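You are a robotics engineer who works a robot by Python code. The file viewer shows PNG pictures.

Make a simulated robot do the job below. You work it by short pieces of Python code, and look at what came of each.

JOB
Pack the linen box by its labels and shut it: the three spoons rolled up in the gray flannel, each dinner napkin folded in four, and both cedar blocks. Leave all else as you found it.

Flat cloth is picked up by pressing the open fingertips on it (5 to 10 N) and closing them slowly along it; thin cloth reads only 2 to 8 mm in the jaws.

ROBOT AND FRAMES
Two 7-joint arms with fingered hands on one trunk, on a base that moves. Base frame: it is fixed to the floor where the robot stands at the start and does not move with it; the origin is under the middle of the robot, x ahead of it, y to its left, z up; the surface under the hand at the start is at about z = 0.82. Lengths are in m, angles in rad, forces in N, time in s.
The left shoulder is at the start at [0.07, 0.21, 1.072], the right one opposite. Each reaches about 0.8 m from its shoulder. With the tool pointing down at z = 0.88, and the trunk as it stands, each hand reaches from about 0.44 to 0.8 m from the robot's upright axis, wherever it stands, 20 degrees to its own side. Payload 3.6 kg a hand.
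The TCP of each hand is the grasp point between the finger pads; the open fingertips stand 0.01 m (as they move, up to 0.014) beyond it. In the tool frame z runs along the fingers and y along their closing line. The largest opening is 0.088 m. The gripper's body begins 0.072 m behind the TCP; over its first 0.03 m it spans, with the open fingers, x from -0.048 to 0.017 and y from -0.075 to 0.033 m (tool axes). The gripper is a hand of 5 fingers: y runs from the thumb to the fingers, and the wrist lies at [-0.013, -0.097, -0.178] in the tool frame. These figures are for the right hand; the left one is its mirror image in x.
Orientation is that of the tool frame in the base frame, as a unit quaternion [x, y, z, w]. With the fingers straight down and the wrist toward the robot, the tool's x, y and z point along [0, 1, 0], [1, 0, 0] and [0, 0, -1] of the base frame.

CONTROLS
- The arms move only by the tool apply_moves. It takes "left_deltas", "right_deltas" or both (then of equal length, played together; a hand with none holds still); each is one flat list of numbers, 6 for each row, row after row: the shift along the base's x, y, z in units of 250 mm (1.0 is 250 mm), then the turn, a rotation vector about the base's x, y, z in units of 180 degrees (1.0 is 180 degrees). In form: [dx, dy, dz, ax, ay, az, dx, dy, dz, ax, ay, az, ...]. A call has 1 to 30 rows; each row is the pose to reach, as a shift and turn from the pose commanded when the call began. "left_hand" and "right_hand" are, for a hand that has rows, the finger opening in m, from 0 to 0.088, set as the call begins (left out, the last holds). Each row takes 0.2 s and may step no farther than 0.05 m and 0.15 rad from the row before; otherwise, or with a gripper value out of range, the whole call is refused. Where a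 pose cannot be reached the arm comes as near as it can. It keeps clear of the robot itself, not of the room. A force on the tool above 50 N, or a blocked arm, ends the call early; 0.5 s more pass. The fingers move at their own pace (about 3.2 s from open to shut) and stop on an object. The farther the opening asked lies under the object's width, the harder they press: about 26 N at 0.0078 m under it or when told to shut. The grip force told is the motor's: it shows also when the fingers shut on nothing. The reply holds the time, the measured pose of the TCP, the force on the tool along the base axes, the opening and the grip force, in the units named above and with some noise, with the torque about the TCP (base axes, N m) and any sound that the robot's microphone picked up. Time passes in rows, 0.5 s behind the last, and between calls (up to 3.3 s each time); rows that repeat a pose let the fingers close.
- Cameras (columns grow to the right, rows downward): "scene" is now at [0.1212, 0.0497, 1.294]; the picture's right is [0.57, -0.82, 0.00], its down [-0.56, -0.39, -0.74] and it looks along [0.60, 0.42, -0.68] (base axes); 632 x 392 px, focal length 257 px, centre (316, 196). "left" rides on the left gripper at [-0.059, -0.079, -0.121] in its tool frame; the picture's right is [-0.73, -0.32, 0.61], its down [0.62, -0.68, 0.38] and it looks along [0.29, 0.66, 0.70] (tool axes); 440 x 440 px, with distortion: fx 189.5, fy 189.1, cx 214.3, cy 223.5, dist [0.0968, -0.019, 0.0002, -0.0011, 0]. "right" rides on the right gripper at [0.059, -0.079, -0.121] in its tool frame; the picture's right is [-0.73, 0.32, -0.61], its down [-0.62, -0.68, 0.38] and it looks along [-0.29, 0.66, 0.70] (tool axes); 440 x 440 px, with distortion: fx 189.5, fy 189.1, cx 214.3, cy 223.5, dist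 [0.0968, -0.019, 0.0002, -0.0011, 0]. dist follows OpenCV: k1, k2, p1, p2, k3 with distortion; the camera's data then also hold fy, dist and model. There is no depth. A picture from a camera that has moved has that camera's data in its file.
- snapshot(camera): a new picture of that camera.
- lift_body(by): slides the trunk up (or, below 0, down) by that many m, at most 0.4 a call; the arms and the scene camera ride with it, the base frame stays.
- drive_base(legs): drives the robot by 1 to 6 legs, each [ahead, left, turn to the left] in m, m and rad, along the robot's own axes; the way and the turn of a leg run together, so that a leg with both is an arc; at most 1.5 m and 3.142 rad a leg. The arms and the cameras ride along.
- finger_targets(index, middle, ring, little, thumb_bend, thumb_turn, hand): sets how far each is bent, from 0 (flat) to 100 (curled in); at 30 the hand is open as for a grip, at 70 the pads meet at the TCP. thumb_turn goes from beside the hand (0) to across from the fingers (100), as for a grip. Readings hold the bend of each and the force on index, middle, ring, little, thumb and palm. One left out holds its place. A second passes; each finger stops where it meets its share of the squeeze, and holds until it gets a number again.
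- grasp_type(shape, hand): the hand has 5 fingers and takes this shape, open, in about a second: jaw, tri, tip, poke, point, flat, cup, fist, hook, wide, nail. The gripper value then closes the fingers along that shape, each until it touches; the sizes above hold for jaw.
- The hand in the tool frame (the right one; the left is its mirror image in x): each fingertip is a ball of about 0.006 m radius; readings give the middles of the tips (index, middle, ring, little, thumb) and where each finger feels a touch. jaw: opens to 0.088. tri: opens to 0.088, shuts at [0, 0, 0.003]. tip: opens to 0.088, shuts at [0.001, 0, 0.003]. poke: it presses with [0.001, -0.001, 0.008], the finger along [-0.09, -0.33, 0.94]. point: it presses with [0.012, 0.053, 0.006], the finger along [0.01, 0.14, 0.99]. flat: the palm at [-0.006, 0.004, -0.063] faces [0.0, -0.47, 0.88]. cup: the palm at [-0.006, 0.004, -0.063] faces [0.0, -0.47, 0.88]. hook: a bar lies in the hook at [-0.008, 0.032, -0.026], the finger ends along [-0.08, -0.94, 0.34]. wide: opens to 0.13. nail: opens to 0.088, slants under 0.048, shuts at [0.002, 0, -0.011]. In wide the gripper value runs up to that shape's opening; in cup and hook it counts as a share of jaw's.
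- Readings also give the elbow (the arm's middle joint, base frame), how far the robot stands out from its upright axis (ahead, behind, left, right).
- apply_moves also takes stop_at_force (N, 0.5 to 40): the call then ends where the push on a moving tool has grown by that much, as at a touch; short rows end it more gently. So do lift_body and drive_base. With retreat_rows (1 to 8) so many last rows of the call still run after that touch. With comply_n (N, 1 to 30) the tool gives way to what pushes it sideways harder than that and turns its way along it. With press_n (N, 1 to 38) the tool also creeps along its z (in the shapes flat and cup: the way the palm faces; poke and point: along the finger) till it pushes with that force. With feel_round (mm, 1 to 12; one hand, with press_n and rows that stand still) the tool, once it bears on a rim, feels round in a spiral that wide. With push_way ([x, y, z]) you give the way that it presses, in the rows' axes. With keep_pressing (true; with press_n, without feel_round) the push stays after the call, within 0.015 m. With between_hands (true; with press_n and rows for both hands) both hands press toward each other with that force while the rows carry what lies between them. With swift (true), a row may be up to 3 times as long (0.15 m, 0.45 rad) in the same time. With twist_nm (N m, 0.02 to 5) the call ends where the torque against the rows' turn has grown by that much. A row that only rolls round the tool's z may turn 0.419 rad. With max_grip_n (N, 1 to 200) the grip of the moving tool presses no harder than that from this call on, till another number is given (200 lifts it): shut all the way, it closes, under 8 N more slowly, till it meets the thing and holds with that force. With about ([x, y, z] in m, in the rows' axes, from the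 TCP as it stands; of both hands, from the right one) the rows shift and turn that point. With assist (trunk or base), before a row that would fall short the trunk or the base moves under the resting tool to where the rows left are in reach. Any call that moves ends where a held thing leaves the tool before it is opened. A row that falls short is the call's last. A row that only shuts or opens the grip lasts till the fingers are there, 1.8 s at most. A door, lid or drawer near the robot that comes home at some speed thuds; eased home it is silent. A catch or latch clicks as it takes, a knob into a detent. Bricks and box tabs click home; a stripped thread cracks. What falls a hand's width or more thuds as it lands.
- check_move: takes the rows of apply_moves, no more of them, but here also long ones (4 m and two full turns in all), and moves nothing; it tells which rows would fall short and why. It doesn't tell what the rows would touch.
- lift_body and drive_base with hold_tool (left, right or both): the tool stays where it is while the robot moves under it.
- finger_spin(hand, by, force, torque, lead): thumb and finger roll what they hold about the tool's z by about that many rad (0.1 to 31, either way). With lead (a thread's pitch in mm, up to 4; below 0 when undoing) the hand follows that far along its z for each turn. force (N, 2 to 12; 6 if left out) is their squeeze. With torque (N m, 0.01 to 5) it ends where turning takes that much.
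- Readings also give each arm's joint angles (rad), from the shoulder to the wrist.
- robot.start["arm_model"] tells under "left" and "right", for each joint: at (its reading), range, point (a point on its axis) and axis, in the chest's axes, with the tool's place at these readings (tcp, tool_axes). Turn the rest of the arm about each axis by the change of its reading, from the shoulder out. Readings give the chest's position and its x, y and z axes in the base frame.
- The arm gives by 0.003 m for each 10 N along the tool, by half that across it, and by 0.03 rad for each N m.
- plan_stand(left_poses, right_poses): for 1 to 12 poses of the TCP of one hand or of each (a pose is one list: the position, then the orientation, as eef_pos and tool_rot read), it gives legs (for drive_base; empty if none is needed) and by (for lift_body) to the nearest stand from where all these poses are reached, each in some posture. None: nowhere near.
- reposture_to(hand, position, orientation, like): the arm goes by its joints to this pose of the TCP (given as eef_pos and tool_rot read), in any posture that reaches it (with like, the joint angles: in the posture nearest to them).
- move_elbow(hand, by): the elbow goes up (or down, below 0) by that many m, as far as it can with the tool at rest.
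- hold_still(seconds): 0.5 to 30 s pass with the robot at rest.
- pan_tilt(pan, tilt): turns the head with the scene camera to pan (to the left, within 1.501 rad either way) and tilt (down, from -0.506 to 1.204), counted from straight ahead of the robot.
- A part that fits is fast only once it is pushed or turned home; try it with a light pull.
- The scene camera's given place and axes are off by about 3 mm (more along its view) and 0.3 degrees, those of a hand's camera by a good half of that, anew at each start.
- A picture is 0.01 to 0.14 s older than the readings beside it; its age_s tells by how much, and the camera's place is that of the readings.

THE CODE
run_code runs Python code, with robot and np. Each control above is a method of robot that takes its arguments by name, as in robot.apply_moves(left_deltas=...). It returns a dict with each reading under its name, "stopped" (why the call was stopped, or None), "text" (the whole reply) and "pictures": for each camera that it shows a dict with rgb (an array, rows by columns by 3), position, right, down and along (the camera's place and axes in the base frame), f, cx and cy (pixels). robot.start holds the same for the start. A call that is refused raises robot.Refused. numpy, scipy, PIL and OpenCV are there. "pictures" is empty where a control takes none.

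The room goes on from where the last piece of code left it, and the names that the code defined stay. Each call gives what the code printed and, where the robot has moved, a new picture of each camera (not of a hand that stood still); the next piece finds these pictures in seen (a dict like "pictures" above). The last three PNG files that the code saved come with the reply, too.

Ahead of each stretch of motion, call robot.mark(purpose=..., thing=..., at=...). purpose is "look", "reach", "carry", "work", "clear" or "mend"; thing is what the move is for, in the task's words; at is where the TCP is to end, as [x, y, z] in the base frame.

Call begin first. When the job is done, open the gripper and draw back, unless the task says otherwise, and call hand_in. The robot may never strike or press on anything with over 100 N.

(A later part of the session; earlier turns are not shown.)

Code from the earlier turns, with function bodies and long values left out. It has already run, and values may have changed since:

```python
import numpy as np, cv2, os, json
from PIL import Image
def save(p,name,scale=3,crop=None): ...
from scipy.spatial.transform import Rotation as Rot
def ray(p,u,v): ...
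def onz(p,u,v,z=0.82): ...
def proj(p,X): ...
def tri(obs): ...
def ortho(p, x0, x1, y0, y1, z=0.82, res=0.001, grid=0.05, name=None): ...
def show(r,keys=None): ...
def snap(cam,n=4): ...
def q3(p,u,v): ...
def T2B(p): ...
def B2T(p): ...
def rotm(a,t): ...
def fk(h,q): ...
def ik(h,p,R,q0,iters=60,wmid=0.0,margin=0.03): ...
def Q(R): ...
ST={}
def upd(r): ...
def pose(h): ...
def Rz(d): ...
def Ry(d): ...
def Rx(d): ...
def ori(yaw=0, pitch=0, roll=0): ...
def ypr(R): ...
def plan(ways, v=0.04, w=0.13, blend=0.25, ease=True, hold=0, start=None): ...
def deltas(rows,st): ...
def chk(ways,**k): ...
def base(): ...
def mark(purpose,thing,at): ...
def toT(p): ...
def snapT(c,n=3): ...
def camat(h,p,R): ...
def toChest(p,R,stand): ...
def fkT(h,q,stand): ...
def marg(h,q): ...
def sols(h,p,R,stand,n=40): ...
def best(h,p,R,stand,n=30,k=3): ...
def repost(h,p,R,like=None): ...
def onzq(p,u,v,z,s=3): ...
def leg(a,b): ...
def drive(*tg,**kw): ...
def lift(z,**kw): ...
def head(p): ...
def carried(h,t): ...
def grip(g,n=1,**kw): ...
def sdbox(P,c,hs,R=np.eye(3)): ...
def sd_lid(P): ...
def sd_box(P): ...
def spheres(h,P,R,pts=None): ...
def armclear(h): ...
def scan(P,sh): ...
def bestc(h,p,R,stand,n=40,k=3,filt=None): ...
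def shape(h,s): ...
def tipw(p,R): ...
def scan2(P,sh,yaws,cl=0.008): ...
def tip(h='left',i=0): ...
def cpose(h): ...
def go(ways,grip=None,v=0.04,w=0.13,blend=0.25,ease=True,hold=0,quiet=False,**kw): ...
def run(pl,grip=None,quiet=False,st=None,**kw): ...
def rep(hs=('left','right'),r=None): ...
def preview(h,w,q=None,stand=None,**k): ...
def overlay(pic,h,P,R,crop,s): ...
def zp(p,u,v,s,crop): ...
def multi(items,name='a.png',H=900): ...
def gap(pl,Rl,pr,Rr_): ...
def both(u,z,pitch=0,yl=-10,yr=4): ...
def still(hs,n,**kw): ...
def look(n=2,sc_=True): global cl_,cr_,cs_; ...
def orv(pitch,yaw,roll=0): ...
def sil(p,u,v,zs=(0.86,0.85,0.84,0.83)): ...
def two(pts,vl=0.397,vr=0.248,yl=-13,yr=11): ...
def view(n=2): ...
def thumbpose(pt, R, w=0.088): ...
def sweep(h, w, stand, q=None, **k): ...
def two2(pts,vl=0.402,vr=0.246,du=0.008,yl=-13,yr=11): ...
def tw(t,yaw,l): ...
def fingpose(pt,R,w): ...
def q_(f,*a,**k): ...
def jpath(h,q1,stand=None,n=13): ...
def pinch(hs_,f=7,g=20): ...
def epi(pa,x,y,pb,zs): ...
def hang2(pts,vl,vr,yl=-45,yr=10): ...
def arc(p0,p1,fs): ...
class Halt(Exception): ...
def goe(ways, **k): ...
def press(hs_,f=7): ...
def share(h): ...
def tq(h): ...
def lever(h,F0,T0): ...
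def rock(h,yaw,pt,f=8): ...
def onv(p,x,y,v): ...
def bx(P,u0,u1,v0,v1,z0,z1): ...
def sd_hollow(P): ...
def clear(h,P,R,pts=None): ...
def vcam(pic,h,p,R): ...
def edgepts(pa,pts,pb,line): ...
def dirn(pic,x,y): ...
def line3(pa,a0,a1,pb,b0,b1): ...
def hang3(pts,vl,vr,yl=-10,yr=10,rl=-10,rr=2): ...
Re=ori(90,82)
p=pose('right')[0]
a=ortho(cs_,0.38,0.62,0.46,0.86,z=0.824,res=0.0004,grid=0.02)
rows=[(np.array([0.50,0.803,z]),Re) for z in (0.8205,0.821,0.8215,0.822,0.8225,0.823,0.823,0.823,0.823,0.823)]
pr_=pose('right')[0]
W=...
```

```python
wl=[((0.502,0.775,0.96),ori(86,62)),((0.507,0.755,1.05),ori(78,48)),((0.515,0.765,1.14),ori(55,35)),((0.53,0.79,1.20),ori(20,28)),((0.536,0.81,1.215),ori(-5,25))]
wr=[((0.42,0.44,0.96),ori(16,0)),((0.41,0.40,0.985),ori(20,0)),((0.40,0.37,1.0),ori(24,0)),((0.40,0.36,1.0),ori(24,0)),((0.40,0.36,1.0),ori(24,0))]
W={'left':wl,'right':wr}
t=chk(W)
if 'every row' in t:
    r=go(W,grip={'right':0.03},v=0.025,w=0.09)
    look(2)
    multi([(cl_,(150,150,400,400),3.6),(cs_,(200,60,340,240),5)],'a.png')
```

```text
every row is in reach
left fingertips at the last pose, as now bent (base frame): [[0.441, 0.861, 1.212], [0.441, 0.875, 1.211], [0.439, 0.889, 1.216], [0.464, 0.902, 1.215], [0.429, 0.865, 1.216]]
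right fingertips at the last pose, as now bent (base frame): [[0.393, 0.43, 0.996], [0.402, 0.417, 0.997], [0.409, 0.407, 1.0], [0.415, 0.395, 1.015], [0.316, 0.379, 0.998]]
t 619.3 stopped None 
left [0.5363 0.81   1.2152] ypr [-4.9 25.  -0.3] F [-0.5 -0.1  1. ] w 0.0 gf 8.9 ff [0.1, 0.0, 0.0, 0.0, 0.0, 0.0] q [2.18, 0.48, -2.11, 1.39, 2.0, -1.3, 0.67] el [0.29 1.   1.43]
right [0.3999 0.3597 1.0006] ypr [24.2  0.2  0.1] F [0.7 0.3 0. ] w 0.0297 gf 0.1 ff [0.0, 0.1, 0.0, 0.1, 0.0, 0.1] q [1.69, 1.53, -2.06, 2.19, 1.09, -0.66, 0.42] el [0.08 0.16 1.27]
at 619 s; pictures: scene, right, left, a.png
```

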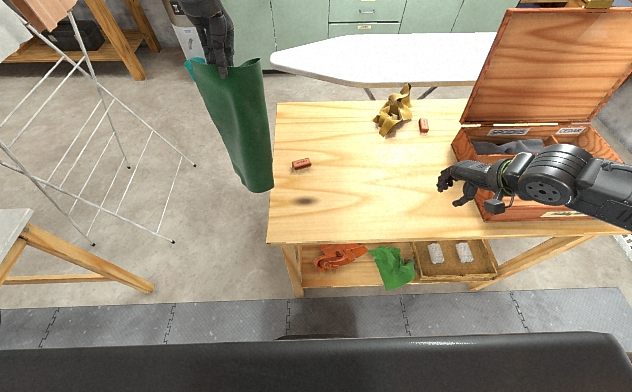

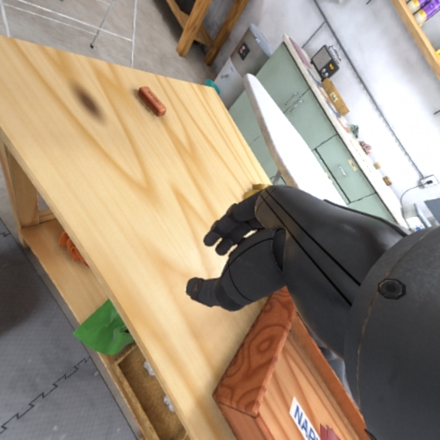

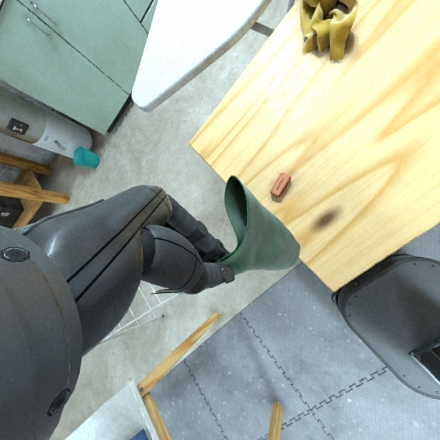

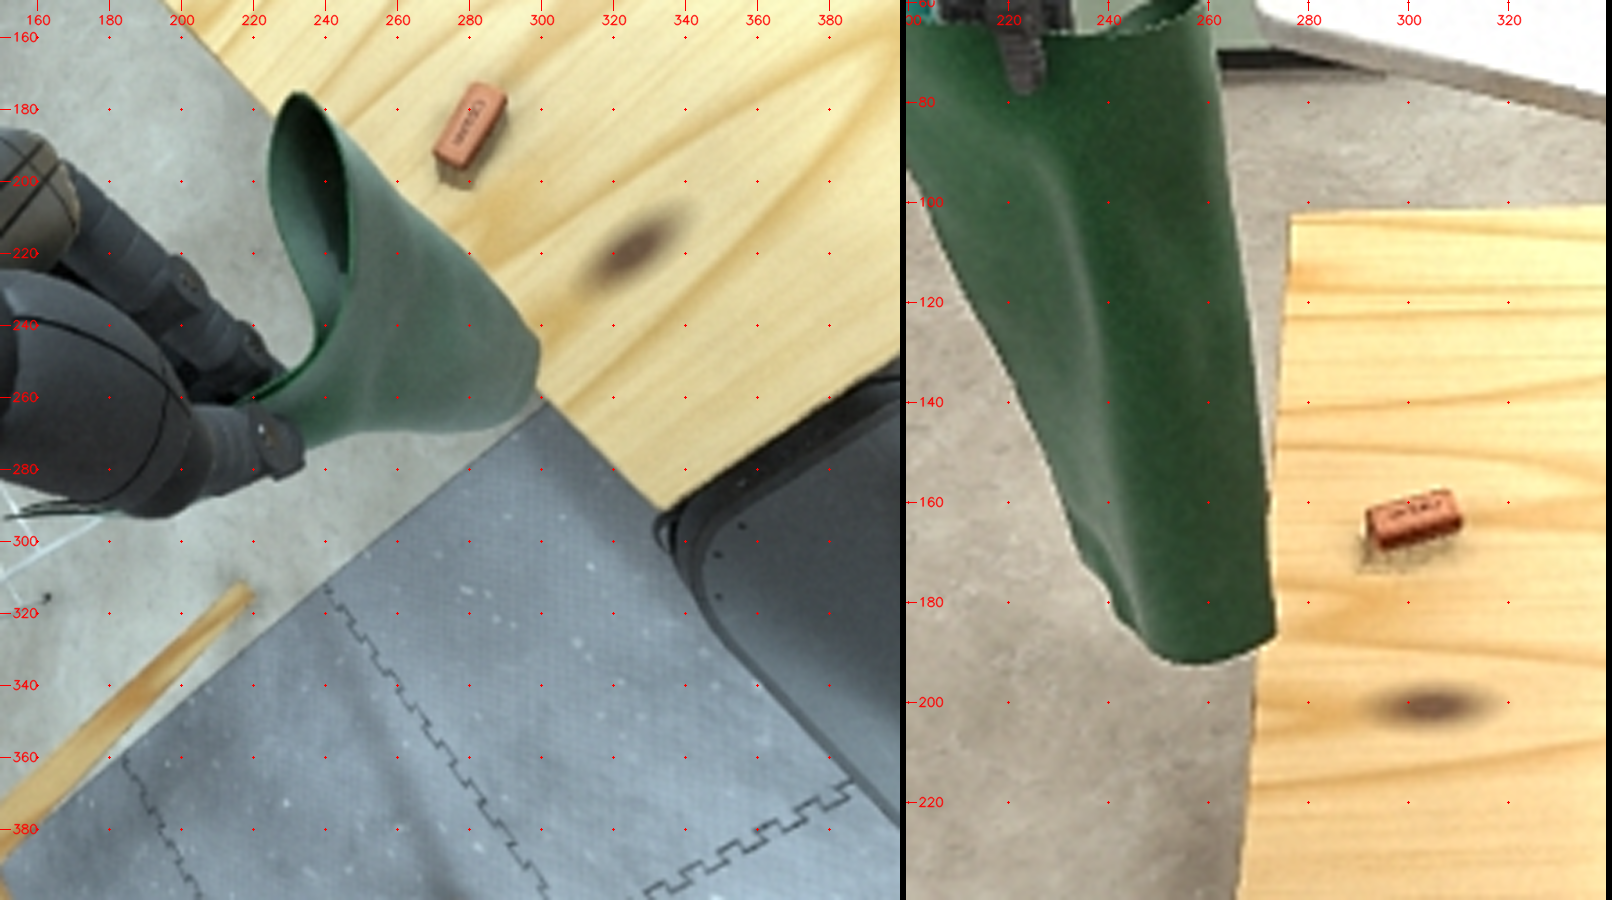

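```python
qL=np.array(ST['left_joint angles']);b=base()
def carried(h,stand):
    p,R=pose(h);b=base();D=Rz(stand[2]-b[2]);return np.array([stand[0],stand[1],0])+D@(p-[b[0],b[1],0]),D@R
for stand in [(0,0.22,-34.5,b[3]),(0,0.28,-34.5,b[3]),(0.02,0.25,-45,b[3]),(0.04,0.2,-30,b[3])]:
    s0=carried('left',stand)
    w=[s0,((0.53,-0.03,1.15),ori(-85,20)),((0.53,0.06,1.07),ori(-90,10)),((0.53,0.15,0.98),ori(-90,0)),((0.53,0.07,0.95),ori(-90,15)),((0.53,0.0,0.85),ori(-90,25))]
    print(np.round(stand,2),s0[0].round(2),ypr(s0[1]),sweep('left',w,stand,q=qL),carried('right',stand)[0].round(2))
```

```text
[  0.     0.22 -34.5    1.28] [0.54 0.01 1.22] [-39.2  25.   -0.3] (np.float64(0.0002), np.float64(0.1), np.float64(0.054), array([ 1.39,  0.3 , -2.1 ,  1.02,  1.81, -0.78, -0.3 ])) [ 0.17 -0.28  1.  ]
[  0.     0.28 -34.5    1.28] [0.54 0.07 1.22] [-39.2  25.   -0.3] (np.float64(0.0002), np.float64(0.1), np.float64(0.054), array([ 1.29,  0.05, -2.01,  0.58,  1.91, -0.9 , -0.49])) [ 0.17 -0.22  1.  ]
[  0.02   0.25 -45.     1.28] [ 0.51 -0.05  1.22] [-49.7  25.   -0.3] (np.float64(0.0001), np.float64(0.1), np.float64(0.054), array([ 1.46,  0.49, -2.19,  1.24,  1.74, -0.69, -0.07])) [ 0.1  -0.27  1.  ]
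[  0.04   0.2  -30.     1.28] [0.59 0.04 1.22] [-34.7  25.   -0.3] (np.float64(0.0001), np.float64(0.1), np.float64(0.054), array([ 1.42,  0.27, -2.14,  1.2 ,  1.69, -0.75, -0.13])) [ 0.25 -0.29  1.  ]
at 619 s; pictures: none, as the robot has not moved
```

```python
mark('carry','green dinner napkin',(0.54,0.0,1.215))
r=drive((0.0,0.21,-34.5))
head((0.55,0.0,0.90))
look(2)
multi([(cl_,(150,120,400,400),3.4),(cs_,(220,60,420,280),4.4)],'a.png')
```

```text
t 622.7 stopped None 
left [0.5417 0.0007 1.215 ] ypr [-40.1  25.1   0.1] F [-0.5  0.4  0.9] w 0.0 gf 9.2 ff [0.1, 0.0, 0.1, 0.0, 0.0, 0.0] q [2.18, 0.48, -2.11, 1.39, 2.0, -1.31, 0.67] el [0.45 0.3  1.43]
right [ 0.17   -0.2883  0.9995] ypr [-11.3   0.2   0.3] F [ 0.8 -0.3  0.7] w 0.0297 gf 0.1 ff [0.0, 0.0, 0.1, 0.0, 0.0, 0.0] q [1.69, 1.53, -2.06, 2.19, 1.09, -0.65, 0.42] el [-0.21 -0.27  1.27]
base [  0.006   0.209 -35.778   1.282]
at 625 s; pictures: scene, right, left, a.png
```

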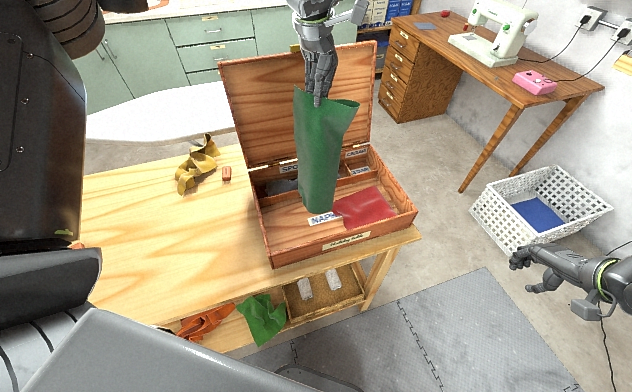

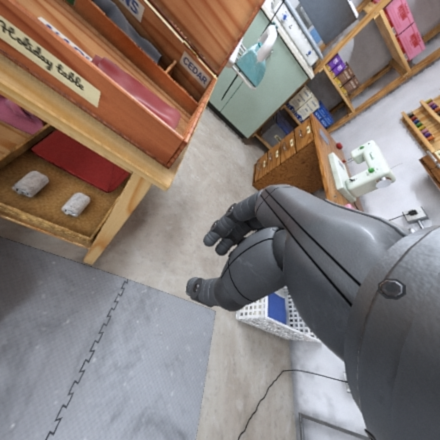

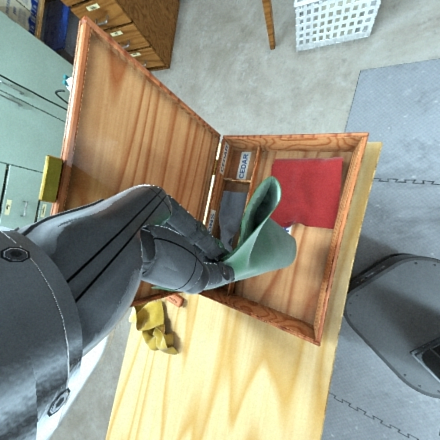

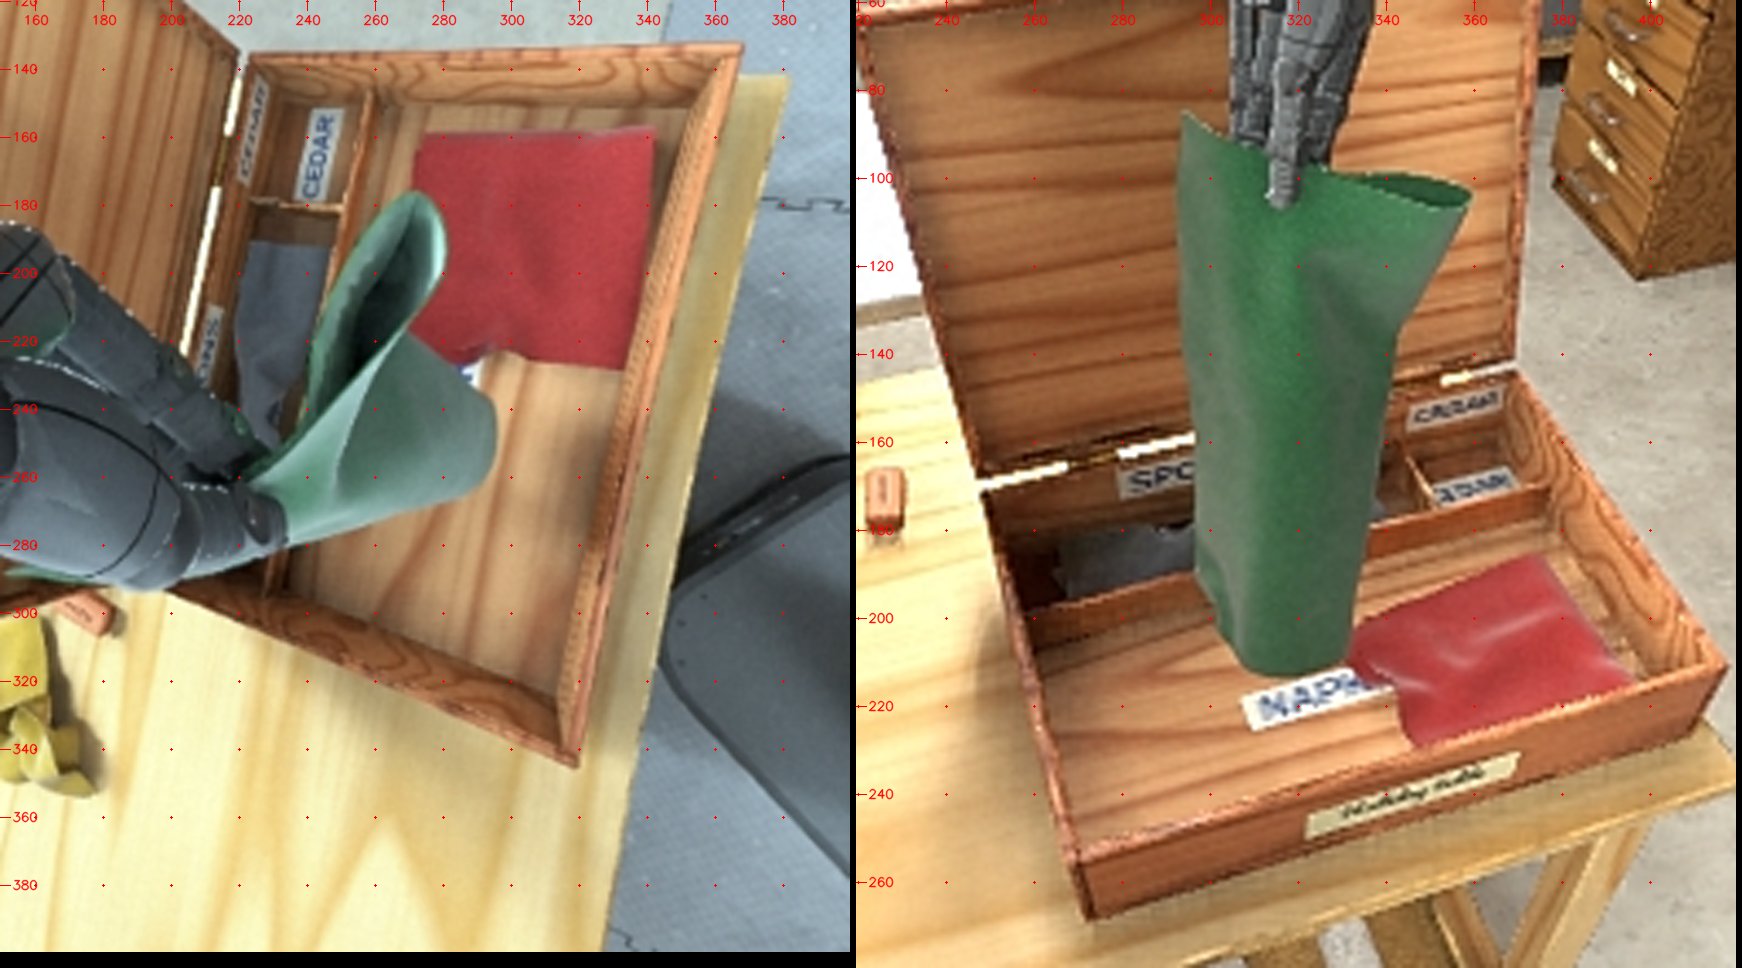

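```python
look(3)
for z in (0.915,0.925,0.935):
    print(z,'cl',[onz(cl_,x,y,z)[:2].round(3) for x,y in [(272,218),(290,233),(295,245),(293,260),(283,266)]])
    print(z,'cs',[onz(cs_,x,y,z)[:2].round(3) for x,y in [(332,208),(326,212),(316,213),(308,210),(302,201),(297,188)]])
print(tri([(cs_,359,103),(cl_,272,176)]),tri([(cs_,294,85),(cl_,152,288)]))
multi([(cl_,(220,190,320,290),8),(cs_,(280,160,350,230),11)],'a.png')
```

```text
0.915 cl [array([ 0.555, -0.056]), array([ 0.513, -0.031]), array([ 0.499, -0.008]), array([0.496, 0.024]), array([0.513, 0.042])]
0.915 cs [array([ 0.498, -0.019]), array([0.49 , 0.001]), array([0.496, 0.028]), array([0.513, 0.045]), array([0.548, 0.052]), array([0.598, 0.052])]
0.925 cl [array([ 0.554, -0.055]), array([ 0.512, -0.031]), array([ 0.498, -0.009]), array([0.496, 0.023]), array([0.512, 0.04 ])]
0.925 cs [array([ 0.491, -0.016]), array([0.484, 0.004]), array([0.49, 0.03]), array([0.506, 0.047]), array([0.54 , 0.054]), array([0.59 , 0.054])]
0.935 cl [array([ 0.552, -0.055]), array([ 0.512, -0.031]), array([ 0.498, -0.009]), array([0.496, 0.021]), array([0.512, 0.039])]
0.935 cs [array([ 0.484, -0.013]), array([0.477, 0.007]), array([0.483, 0.032]), array([0.499, 0.049]), array([0.533, 0.055]), array([0.581, 0.055])]
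(array([ 0.5172, -0.0684,  1.2117]), [0.001167018383810223, 0.0011670183838104035]) (array([0.5941, 0.0393, 1.2272]), [0.0005610823308658027, 0.0005610823308655997])
at 625 s; pictures: a.png
```

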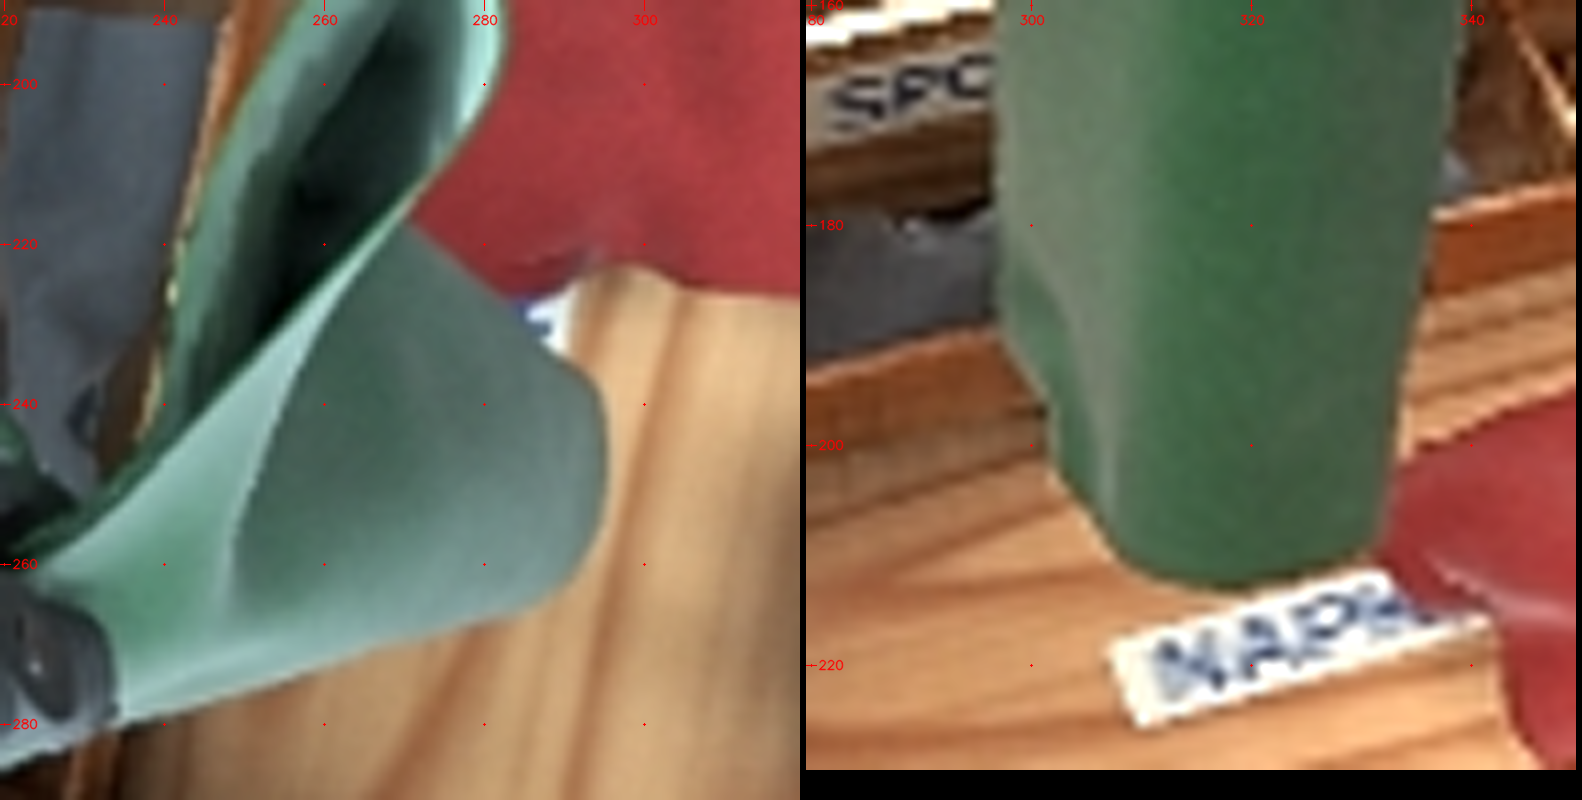

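```python
w=[((0.535,-0.05,1.19),ori(-65,24)),((0.53,-0.075,1.14),ori(-85,22))]
t=chk({'left':w});preview('left',w)
if 'every row' in t:
    mark('carry','green dinner napkin',w[-1][0])
    r=go({'left':w},v=0.015,w=0.07)
    look(2)
    multi([(cl_,(150,120,400,400),3.4),(cs_,(260,110,420,270),6)],'a.png')
```

```text
every row is in reach
left fingertips at the last pose, as now bent (base frame): [[0.53, -0.016, 1.137], [0.543, -0.014, 1.136], [0.557, -0.009, 1.14], [0.574, -0.031, 1.141], [0.533, -0.003, 1.14]]
[(0.198, 11), (0.199, 11), (0.2, 11), (0.202, 11), (0.204, 11), (0.205, 11), (0.206, 11), (0.207, 11)] [ 1.9   0.32 -1.96  1.16  2.   -1.19 -0.12]
t 628.5 stopped None 
left [ 0.5301 -0.0751  1.1396] ypr [-85.   21.9   0.1] F [-0.   0.6  0.5] w 0.0 gf 9.4 ff [0.0, 0.0, 0.0, 0.1, 0.0, 0.0] q [1.89, 0.32, -1.95, 1.18, 1.98, -1.18, -0.1] el [0.46 0.23 1.36]
at 629 s; pictures: scene, left, a.png
```

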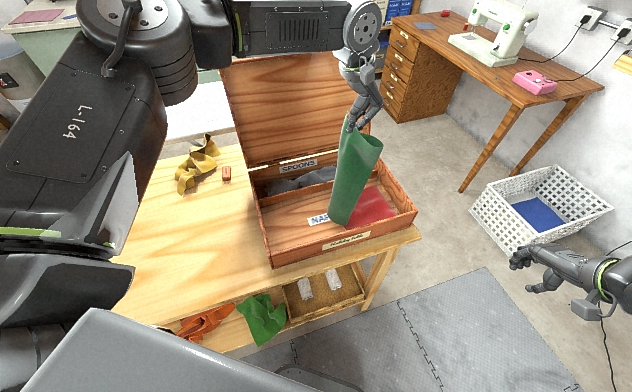

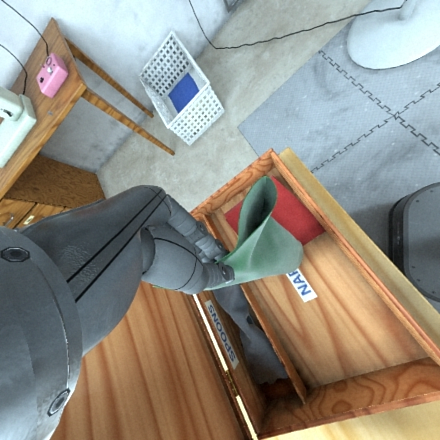

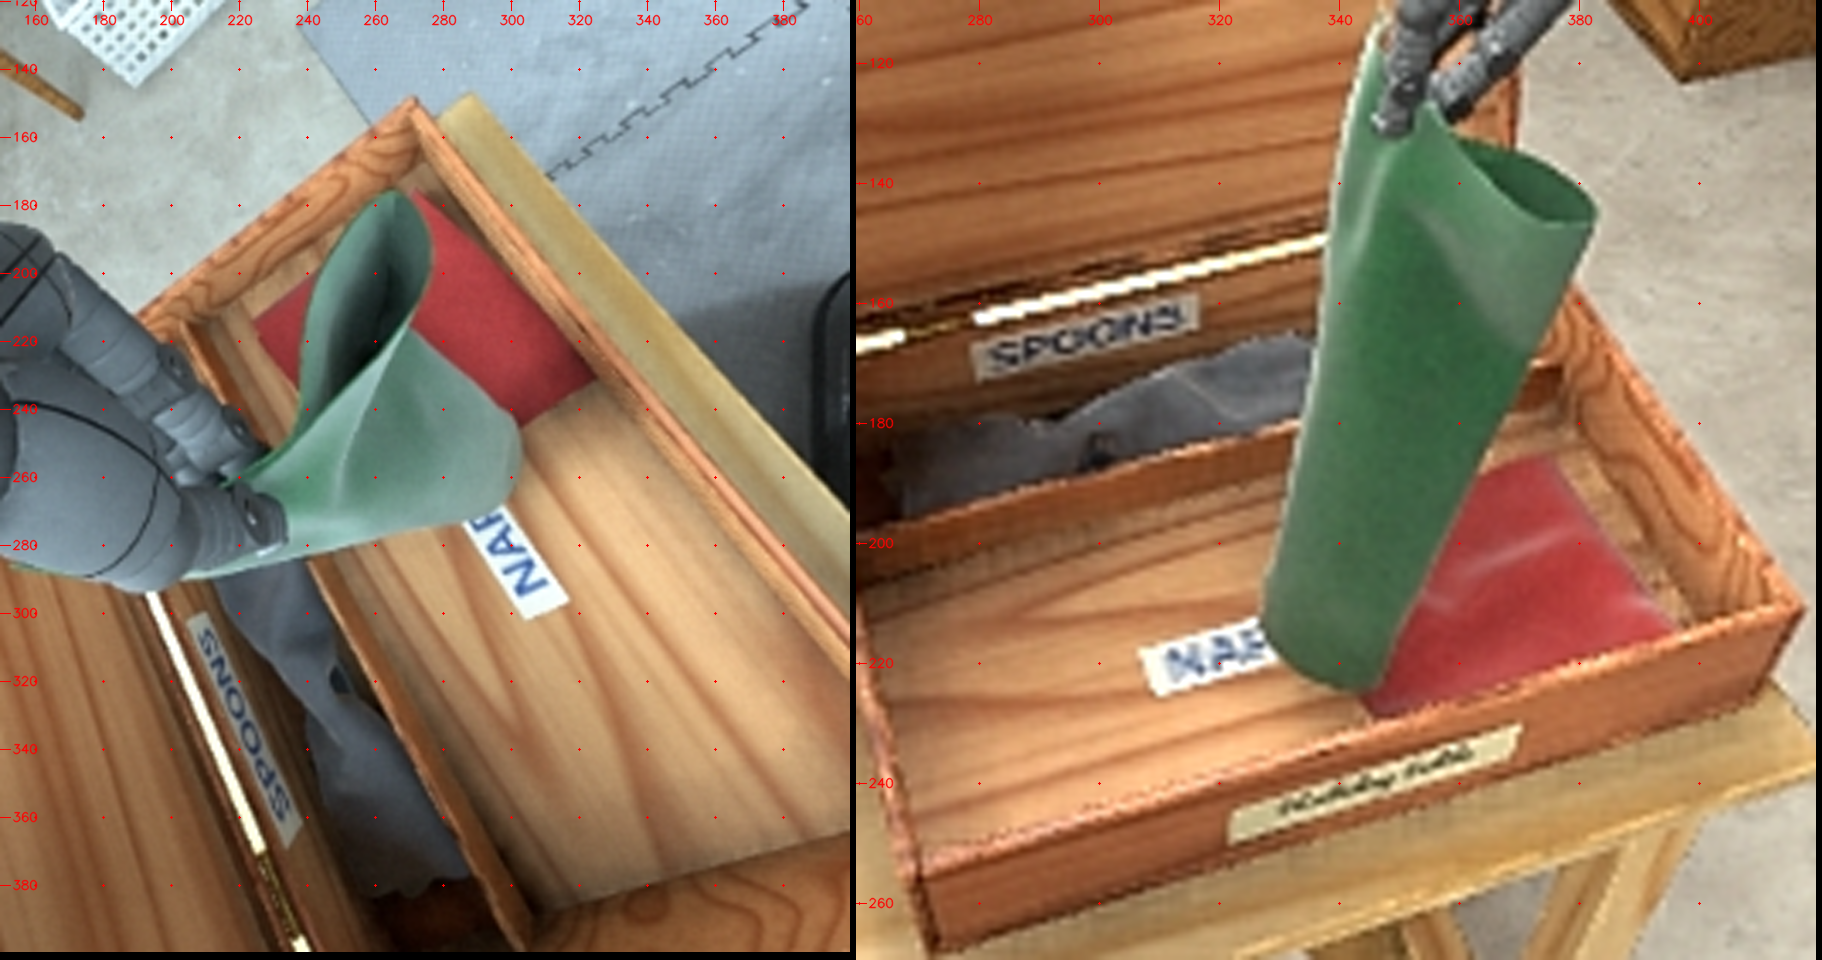

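```python
w=[((0.535,-0.082,1.127),ori(-87,20)),((0.535,-0.025,1.118),ori(-88,12)),((0.535,0.045,1.082),ori(-90,5)),((0.533,0.105,1.03),ori(-90,0)),((0.532,0.148,0.987),ori(-90,-3))]
t=chk({'left':w});preview('left',w)
if 'every row' in t:
    mark('work','green dinner napkin',w[-1][0])
    r=go({'left':w},v=[0.008,0.018,0.02,0.02,0.02],w=0.08)
    look(4)
    a=ortho(cl_,0.40,0.66,-0.10,0.20,z=0.829,res=0.0004,grid=0.02);b=ortho(cs_,0.40,0.66,-0.10,0.20,z=0.829,res=0.0004,grid=0.02)
    Image.fromarray(np.hstack([a,b])).save('b.png')
    multi([(cl_,(130,100,400,380),3.3),(cs_,(230,130,400,280),6)],'a.png')
```

```text
every row is in reach
left fingertips at the last pose, as now bent (base frame): [[0.507, 0.205, 0.985], [0.52, 0.206, 0.984], [0.534, 0.211, 0.987], [0.549, 0.191, 0.998], [0.511, 0.218, 0.983]]
[(0.203, 11), (0.201, 11), (0.199, 11), (0.196, 11), (0.187, 12), (0.154, 12), (0.121, 12), (0.091, 12), (0.078, 12)] [ 1.66  1.27 -2.07  1.93  1.81 -0.53 -0.53]
t 632.9 stopped None 
left [0.5323 0.1489 0.9877] ypr [-90.2  -2.8  -0. ] F [ 0.2 -0.5  0.4] w 0.0 gf 9.0 ff [0.0, 0.1, 0.1, 0.0, 0.0, 0.1] q [1.64, 1.26, -2.05, 1.93, 1.78, -0.52, -0.51] el [0.45 0.51 1.27]
at 633 s; pictures: scene, left, b.png, a.png
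```

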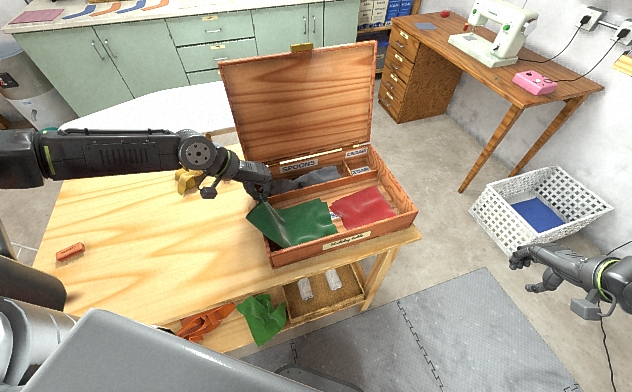

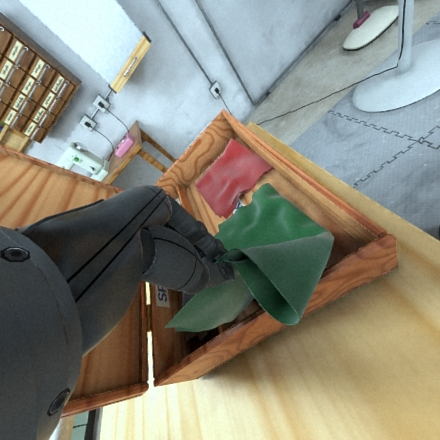

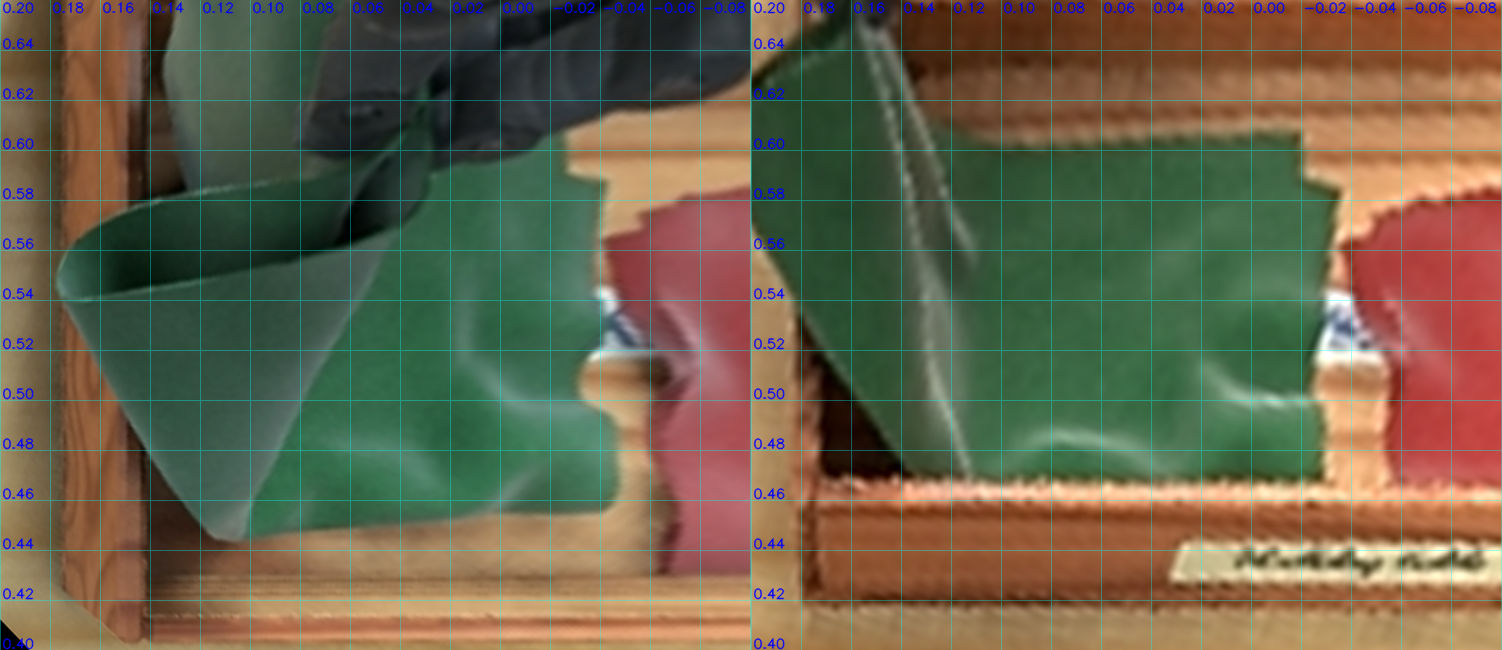

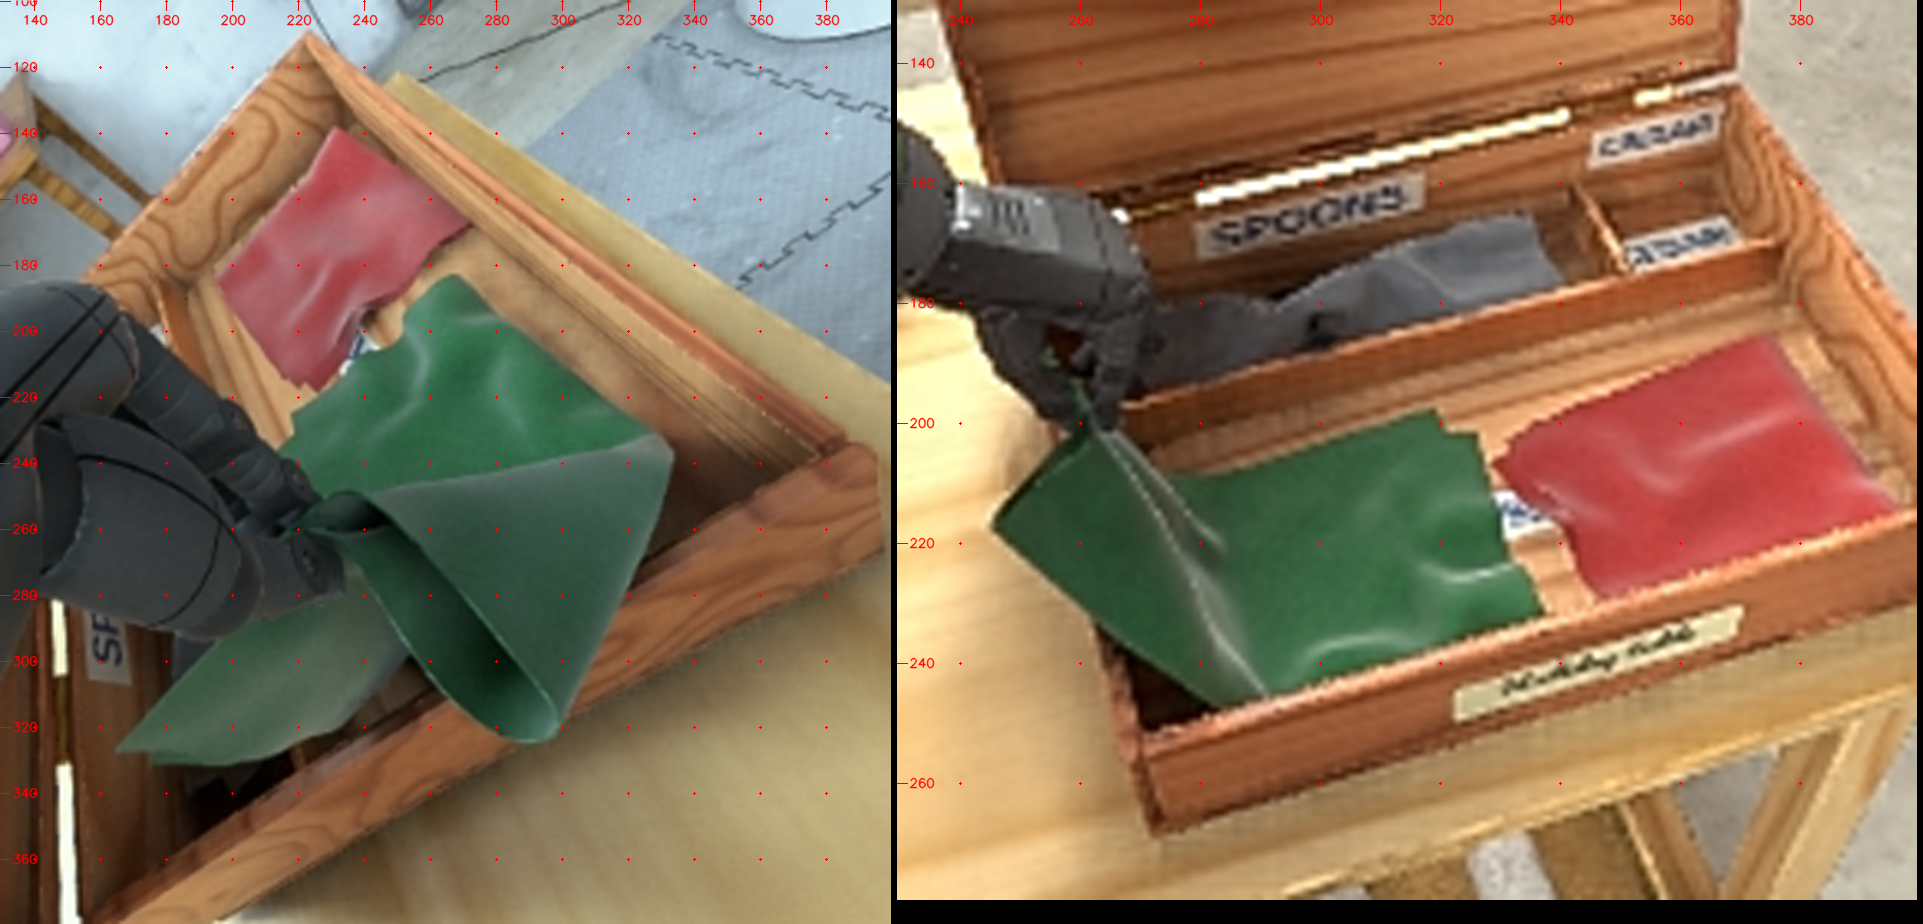

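```python
w=[((0.532,0.142,0.964),ori(-90,0)),((0.53,0.10,0.938),ori(-89,8)),((0.529,0.055,0.90),ori(-88,18)),((0.528,0.022,0.868),ori(-87,27)),((0.528,0.014,0.858),ori(-87,30))]
t=chk({'left':w});preview('left',w,v=0.02)
if 'every row' in t:
    mark('work','green dinner napkin',w[-1][0])
    r=go({'left':w},v=0.016,w=0.08)
    look(4)
    a=ortho(cl_,0.40,0.66,-0.10,0.20,z=0.833,res=0.0004,grid=0.02);b=ortho(cs_,0.40,0.66,-0.10,0.20,z=0.833,res=0.0004,grid=0.02)
    Image.fromarray(np.hstack([a,b])).save('b.png')
    multi([(cl_,(130,130,440,440),3),(cs_,(250,170,370,270),8)],'a.png')
```

```text
every row is in reach
left fingertips at the last pose, as now bent (base frame): [[0.518, 0.072, 0.855], [0.532, 0.074, 0.853], [0.545, 0.077, 0.858], [0.561, 0.056, 0.856], [0.521, 0.084, 0.86]]
[(0.07, 12), (0.056, 12), (0.049, 12), (0.049, 12), (0.054, 12), (0.063, 12), (0.074, 12), (0.077, 11), (0.066, 11), (0.058, 11), (0.055, 11)] [ 1.43  0.38 -2.12  1.16  1.72 -0.85 -0.13]
t 636.6 stopped None 
left [0.5275 0.0136 0.8577] ypr [-87.2  29.5  -0.2] F [0.2 0.7 0.6] w 0.0 gf 9.3 ff [0.1, 0.0, 0.0, 0.1, 0.0, 0.0] q [1.43, 0.37, -2.14, 1.16, 1.74, -0.83, -0.13] el [0.47 0.25 1.22]
at 637 s; pictures: scene, left, b.png, a.png
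```

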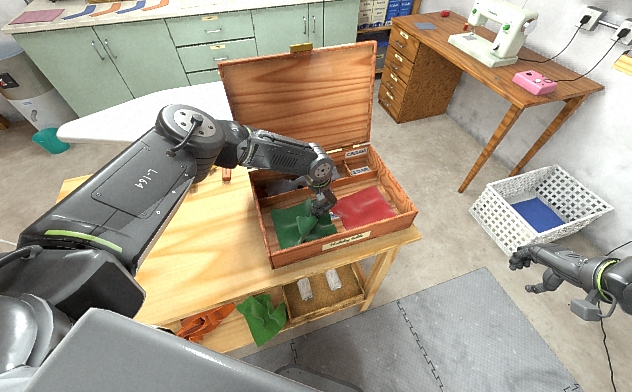

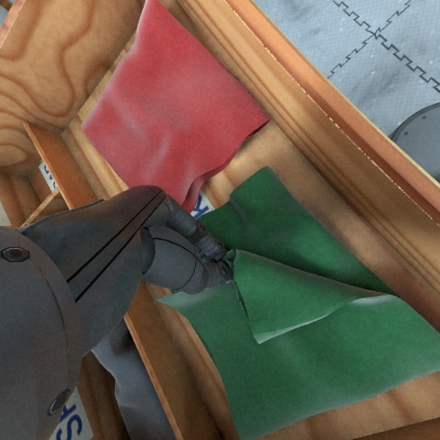

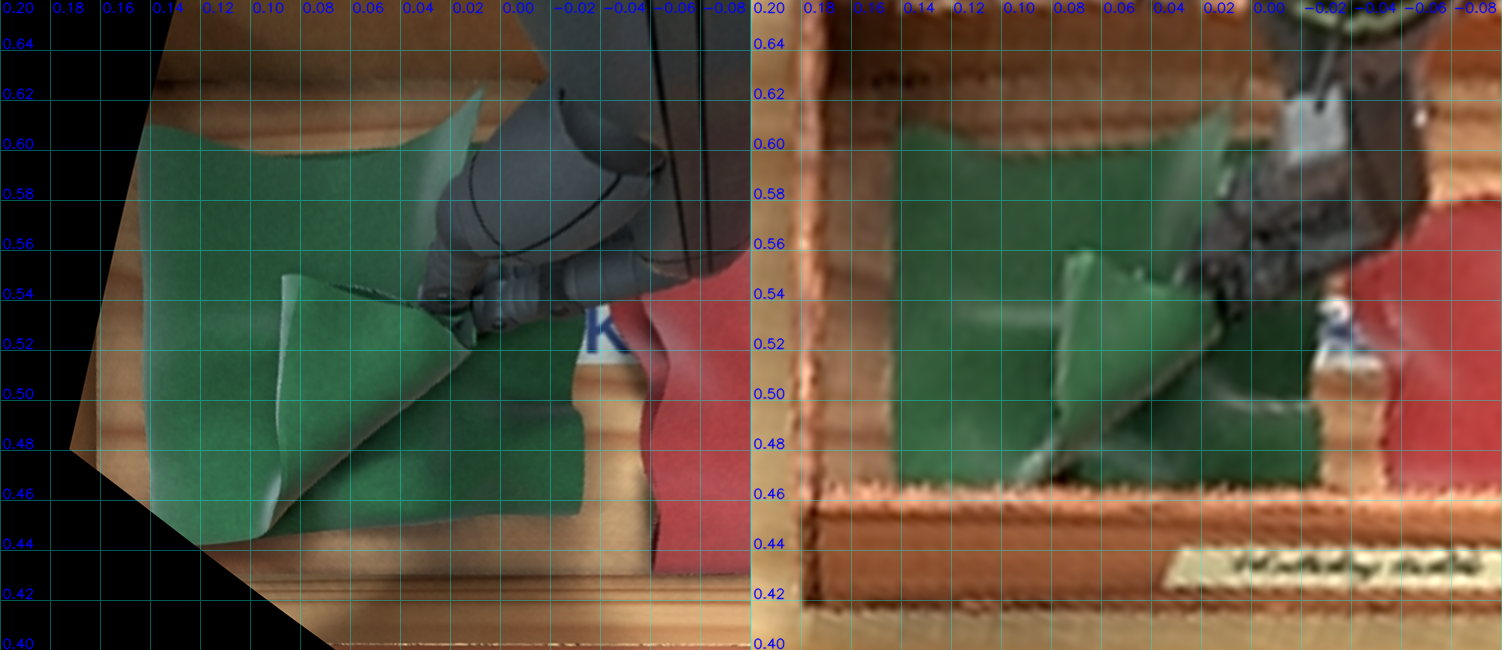

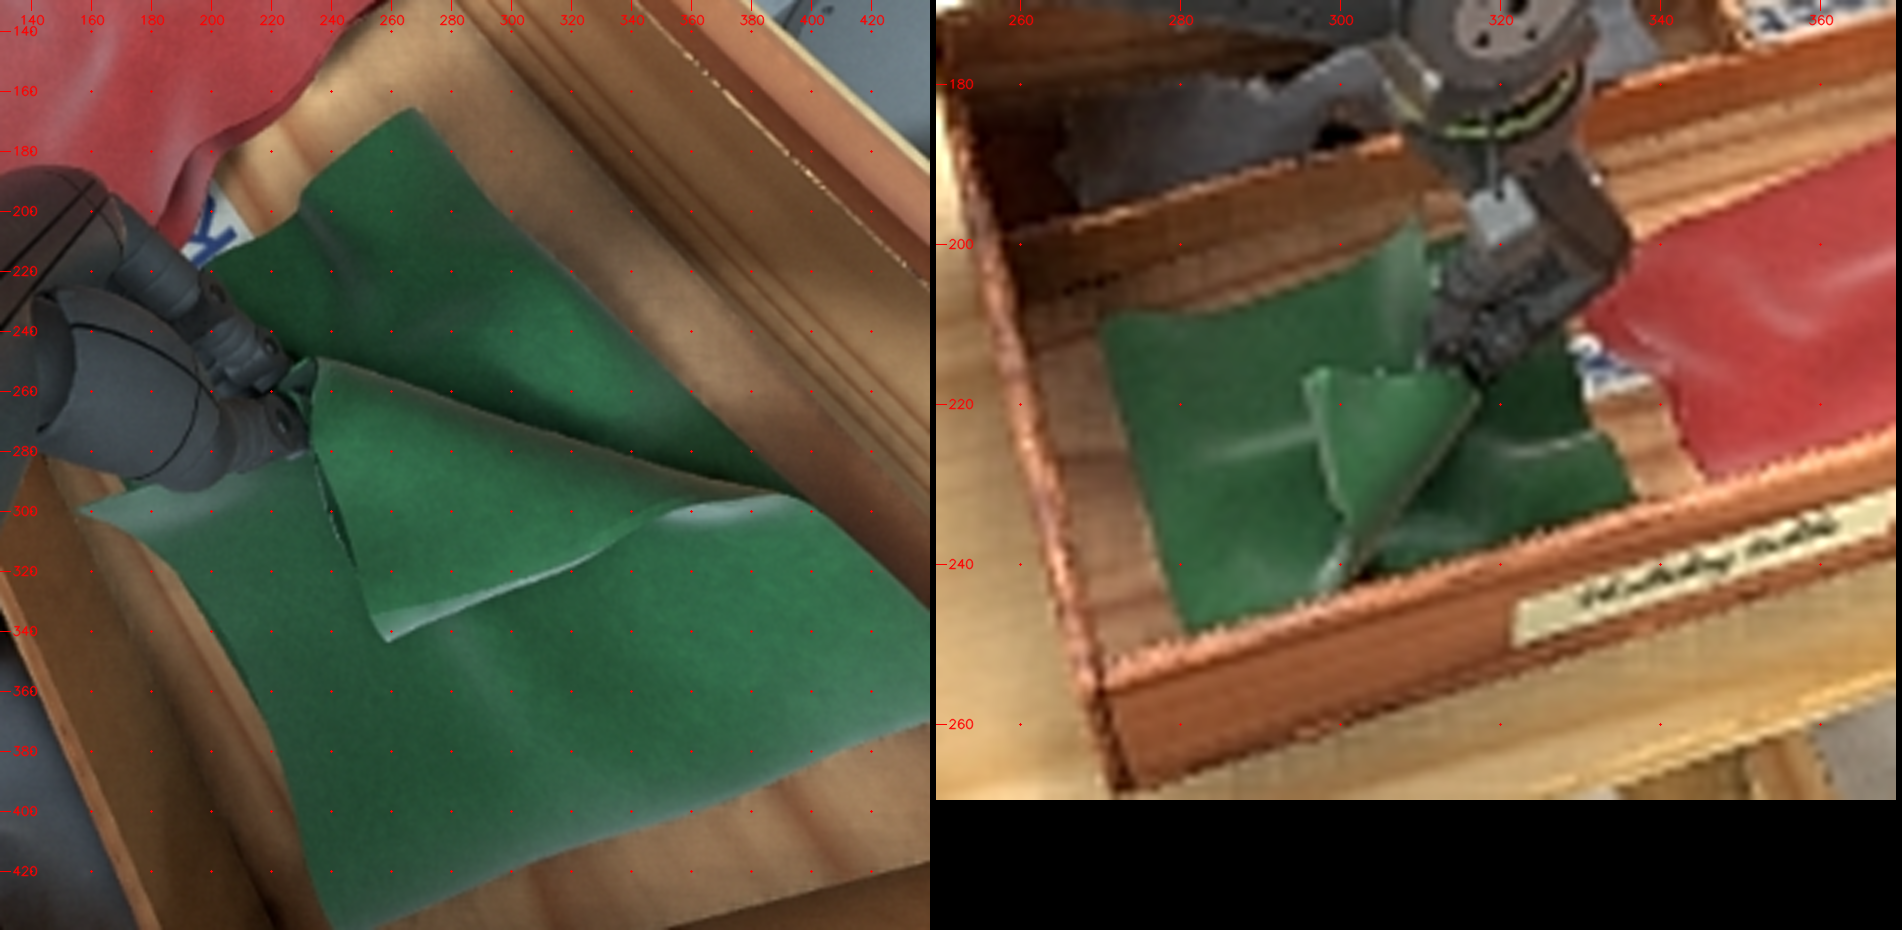

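```python
print(tri([(cl_,258,343),(cs_,295.5,216)]))
R0=pose('left')[1];ax=np.array([0.66,-0.75,0])
R1=Rot.from_rotvec(np.radians(38)*ax).as_matrix()@Rz(12)@R0;print(ypr(R1))
w=[((0.522,0.0,0.885),R1)]
t=chk({'left':w});preview('left',w,v=0.02)
if 'every row' in t:
    mark('mend','green dinner napkin',w[-1][0])
    r=go({'left':w},v=0.016,w=0.12)
    look(3)
    multi([(cl_,(130,130,440,440),3),(cs_,(250,170,370,270),8)],'a.png')
```

```text
(array([0.5376, 0.0758, 0.863 ]), [0.0019866557648379286, 0.0019866557648380244])
[-81.   48.7  33.2]
every row is in reach
left fingertips at the last pose, as now bent (base frame): [[0.516, 0.059, 0.88], [0.528, 0.063, 0.887], [0.537, 0.064, 0.898], [0.558, 0.047, 0.897], [0.513, 0.068, 0.89]]
[(0.057, 11), (0.06, 11), (0.063, 11), (0.066, 11), (0.064, 9), (0.061, 9), (0.057, 2)] [ 1.52 -0.03 -2.43  1.07  1.46 -1.21  0.52]
t 638.6 stopped None 
left [ 0.5218 -0.0005  0.8853] ypr [-80.7  48.8  33.3] F [ 0.4  1.  -0.9] w 0.0 gf 9.1 ff [0.0, 0.0, 0.0, 0.0, 0.0, 0.0] q [1.43, 0.03, -2.23, 1.05, 1.28, -1.32, 0.5] el [0.42 0.16 1.22]
at 639 s; pictures: scene, left, a.png
```

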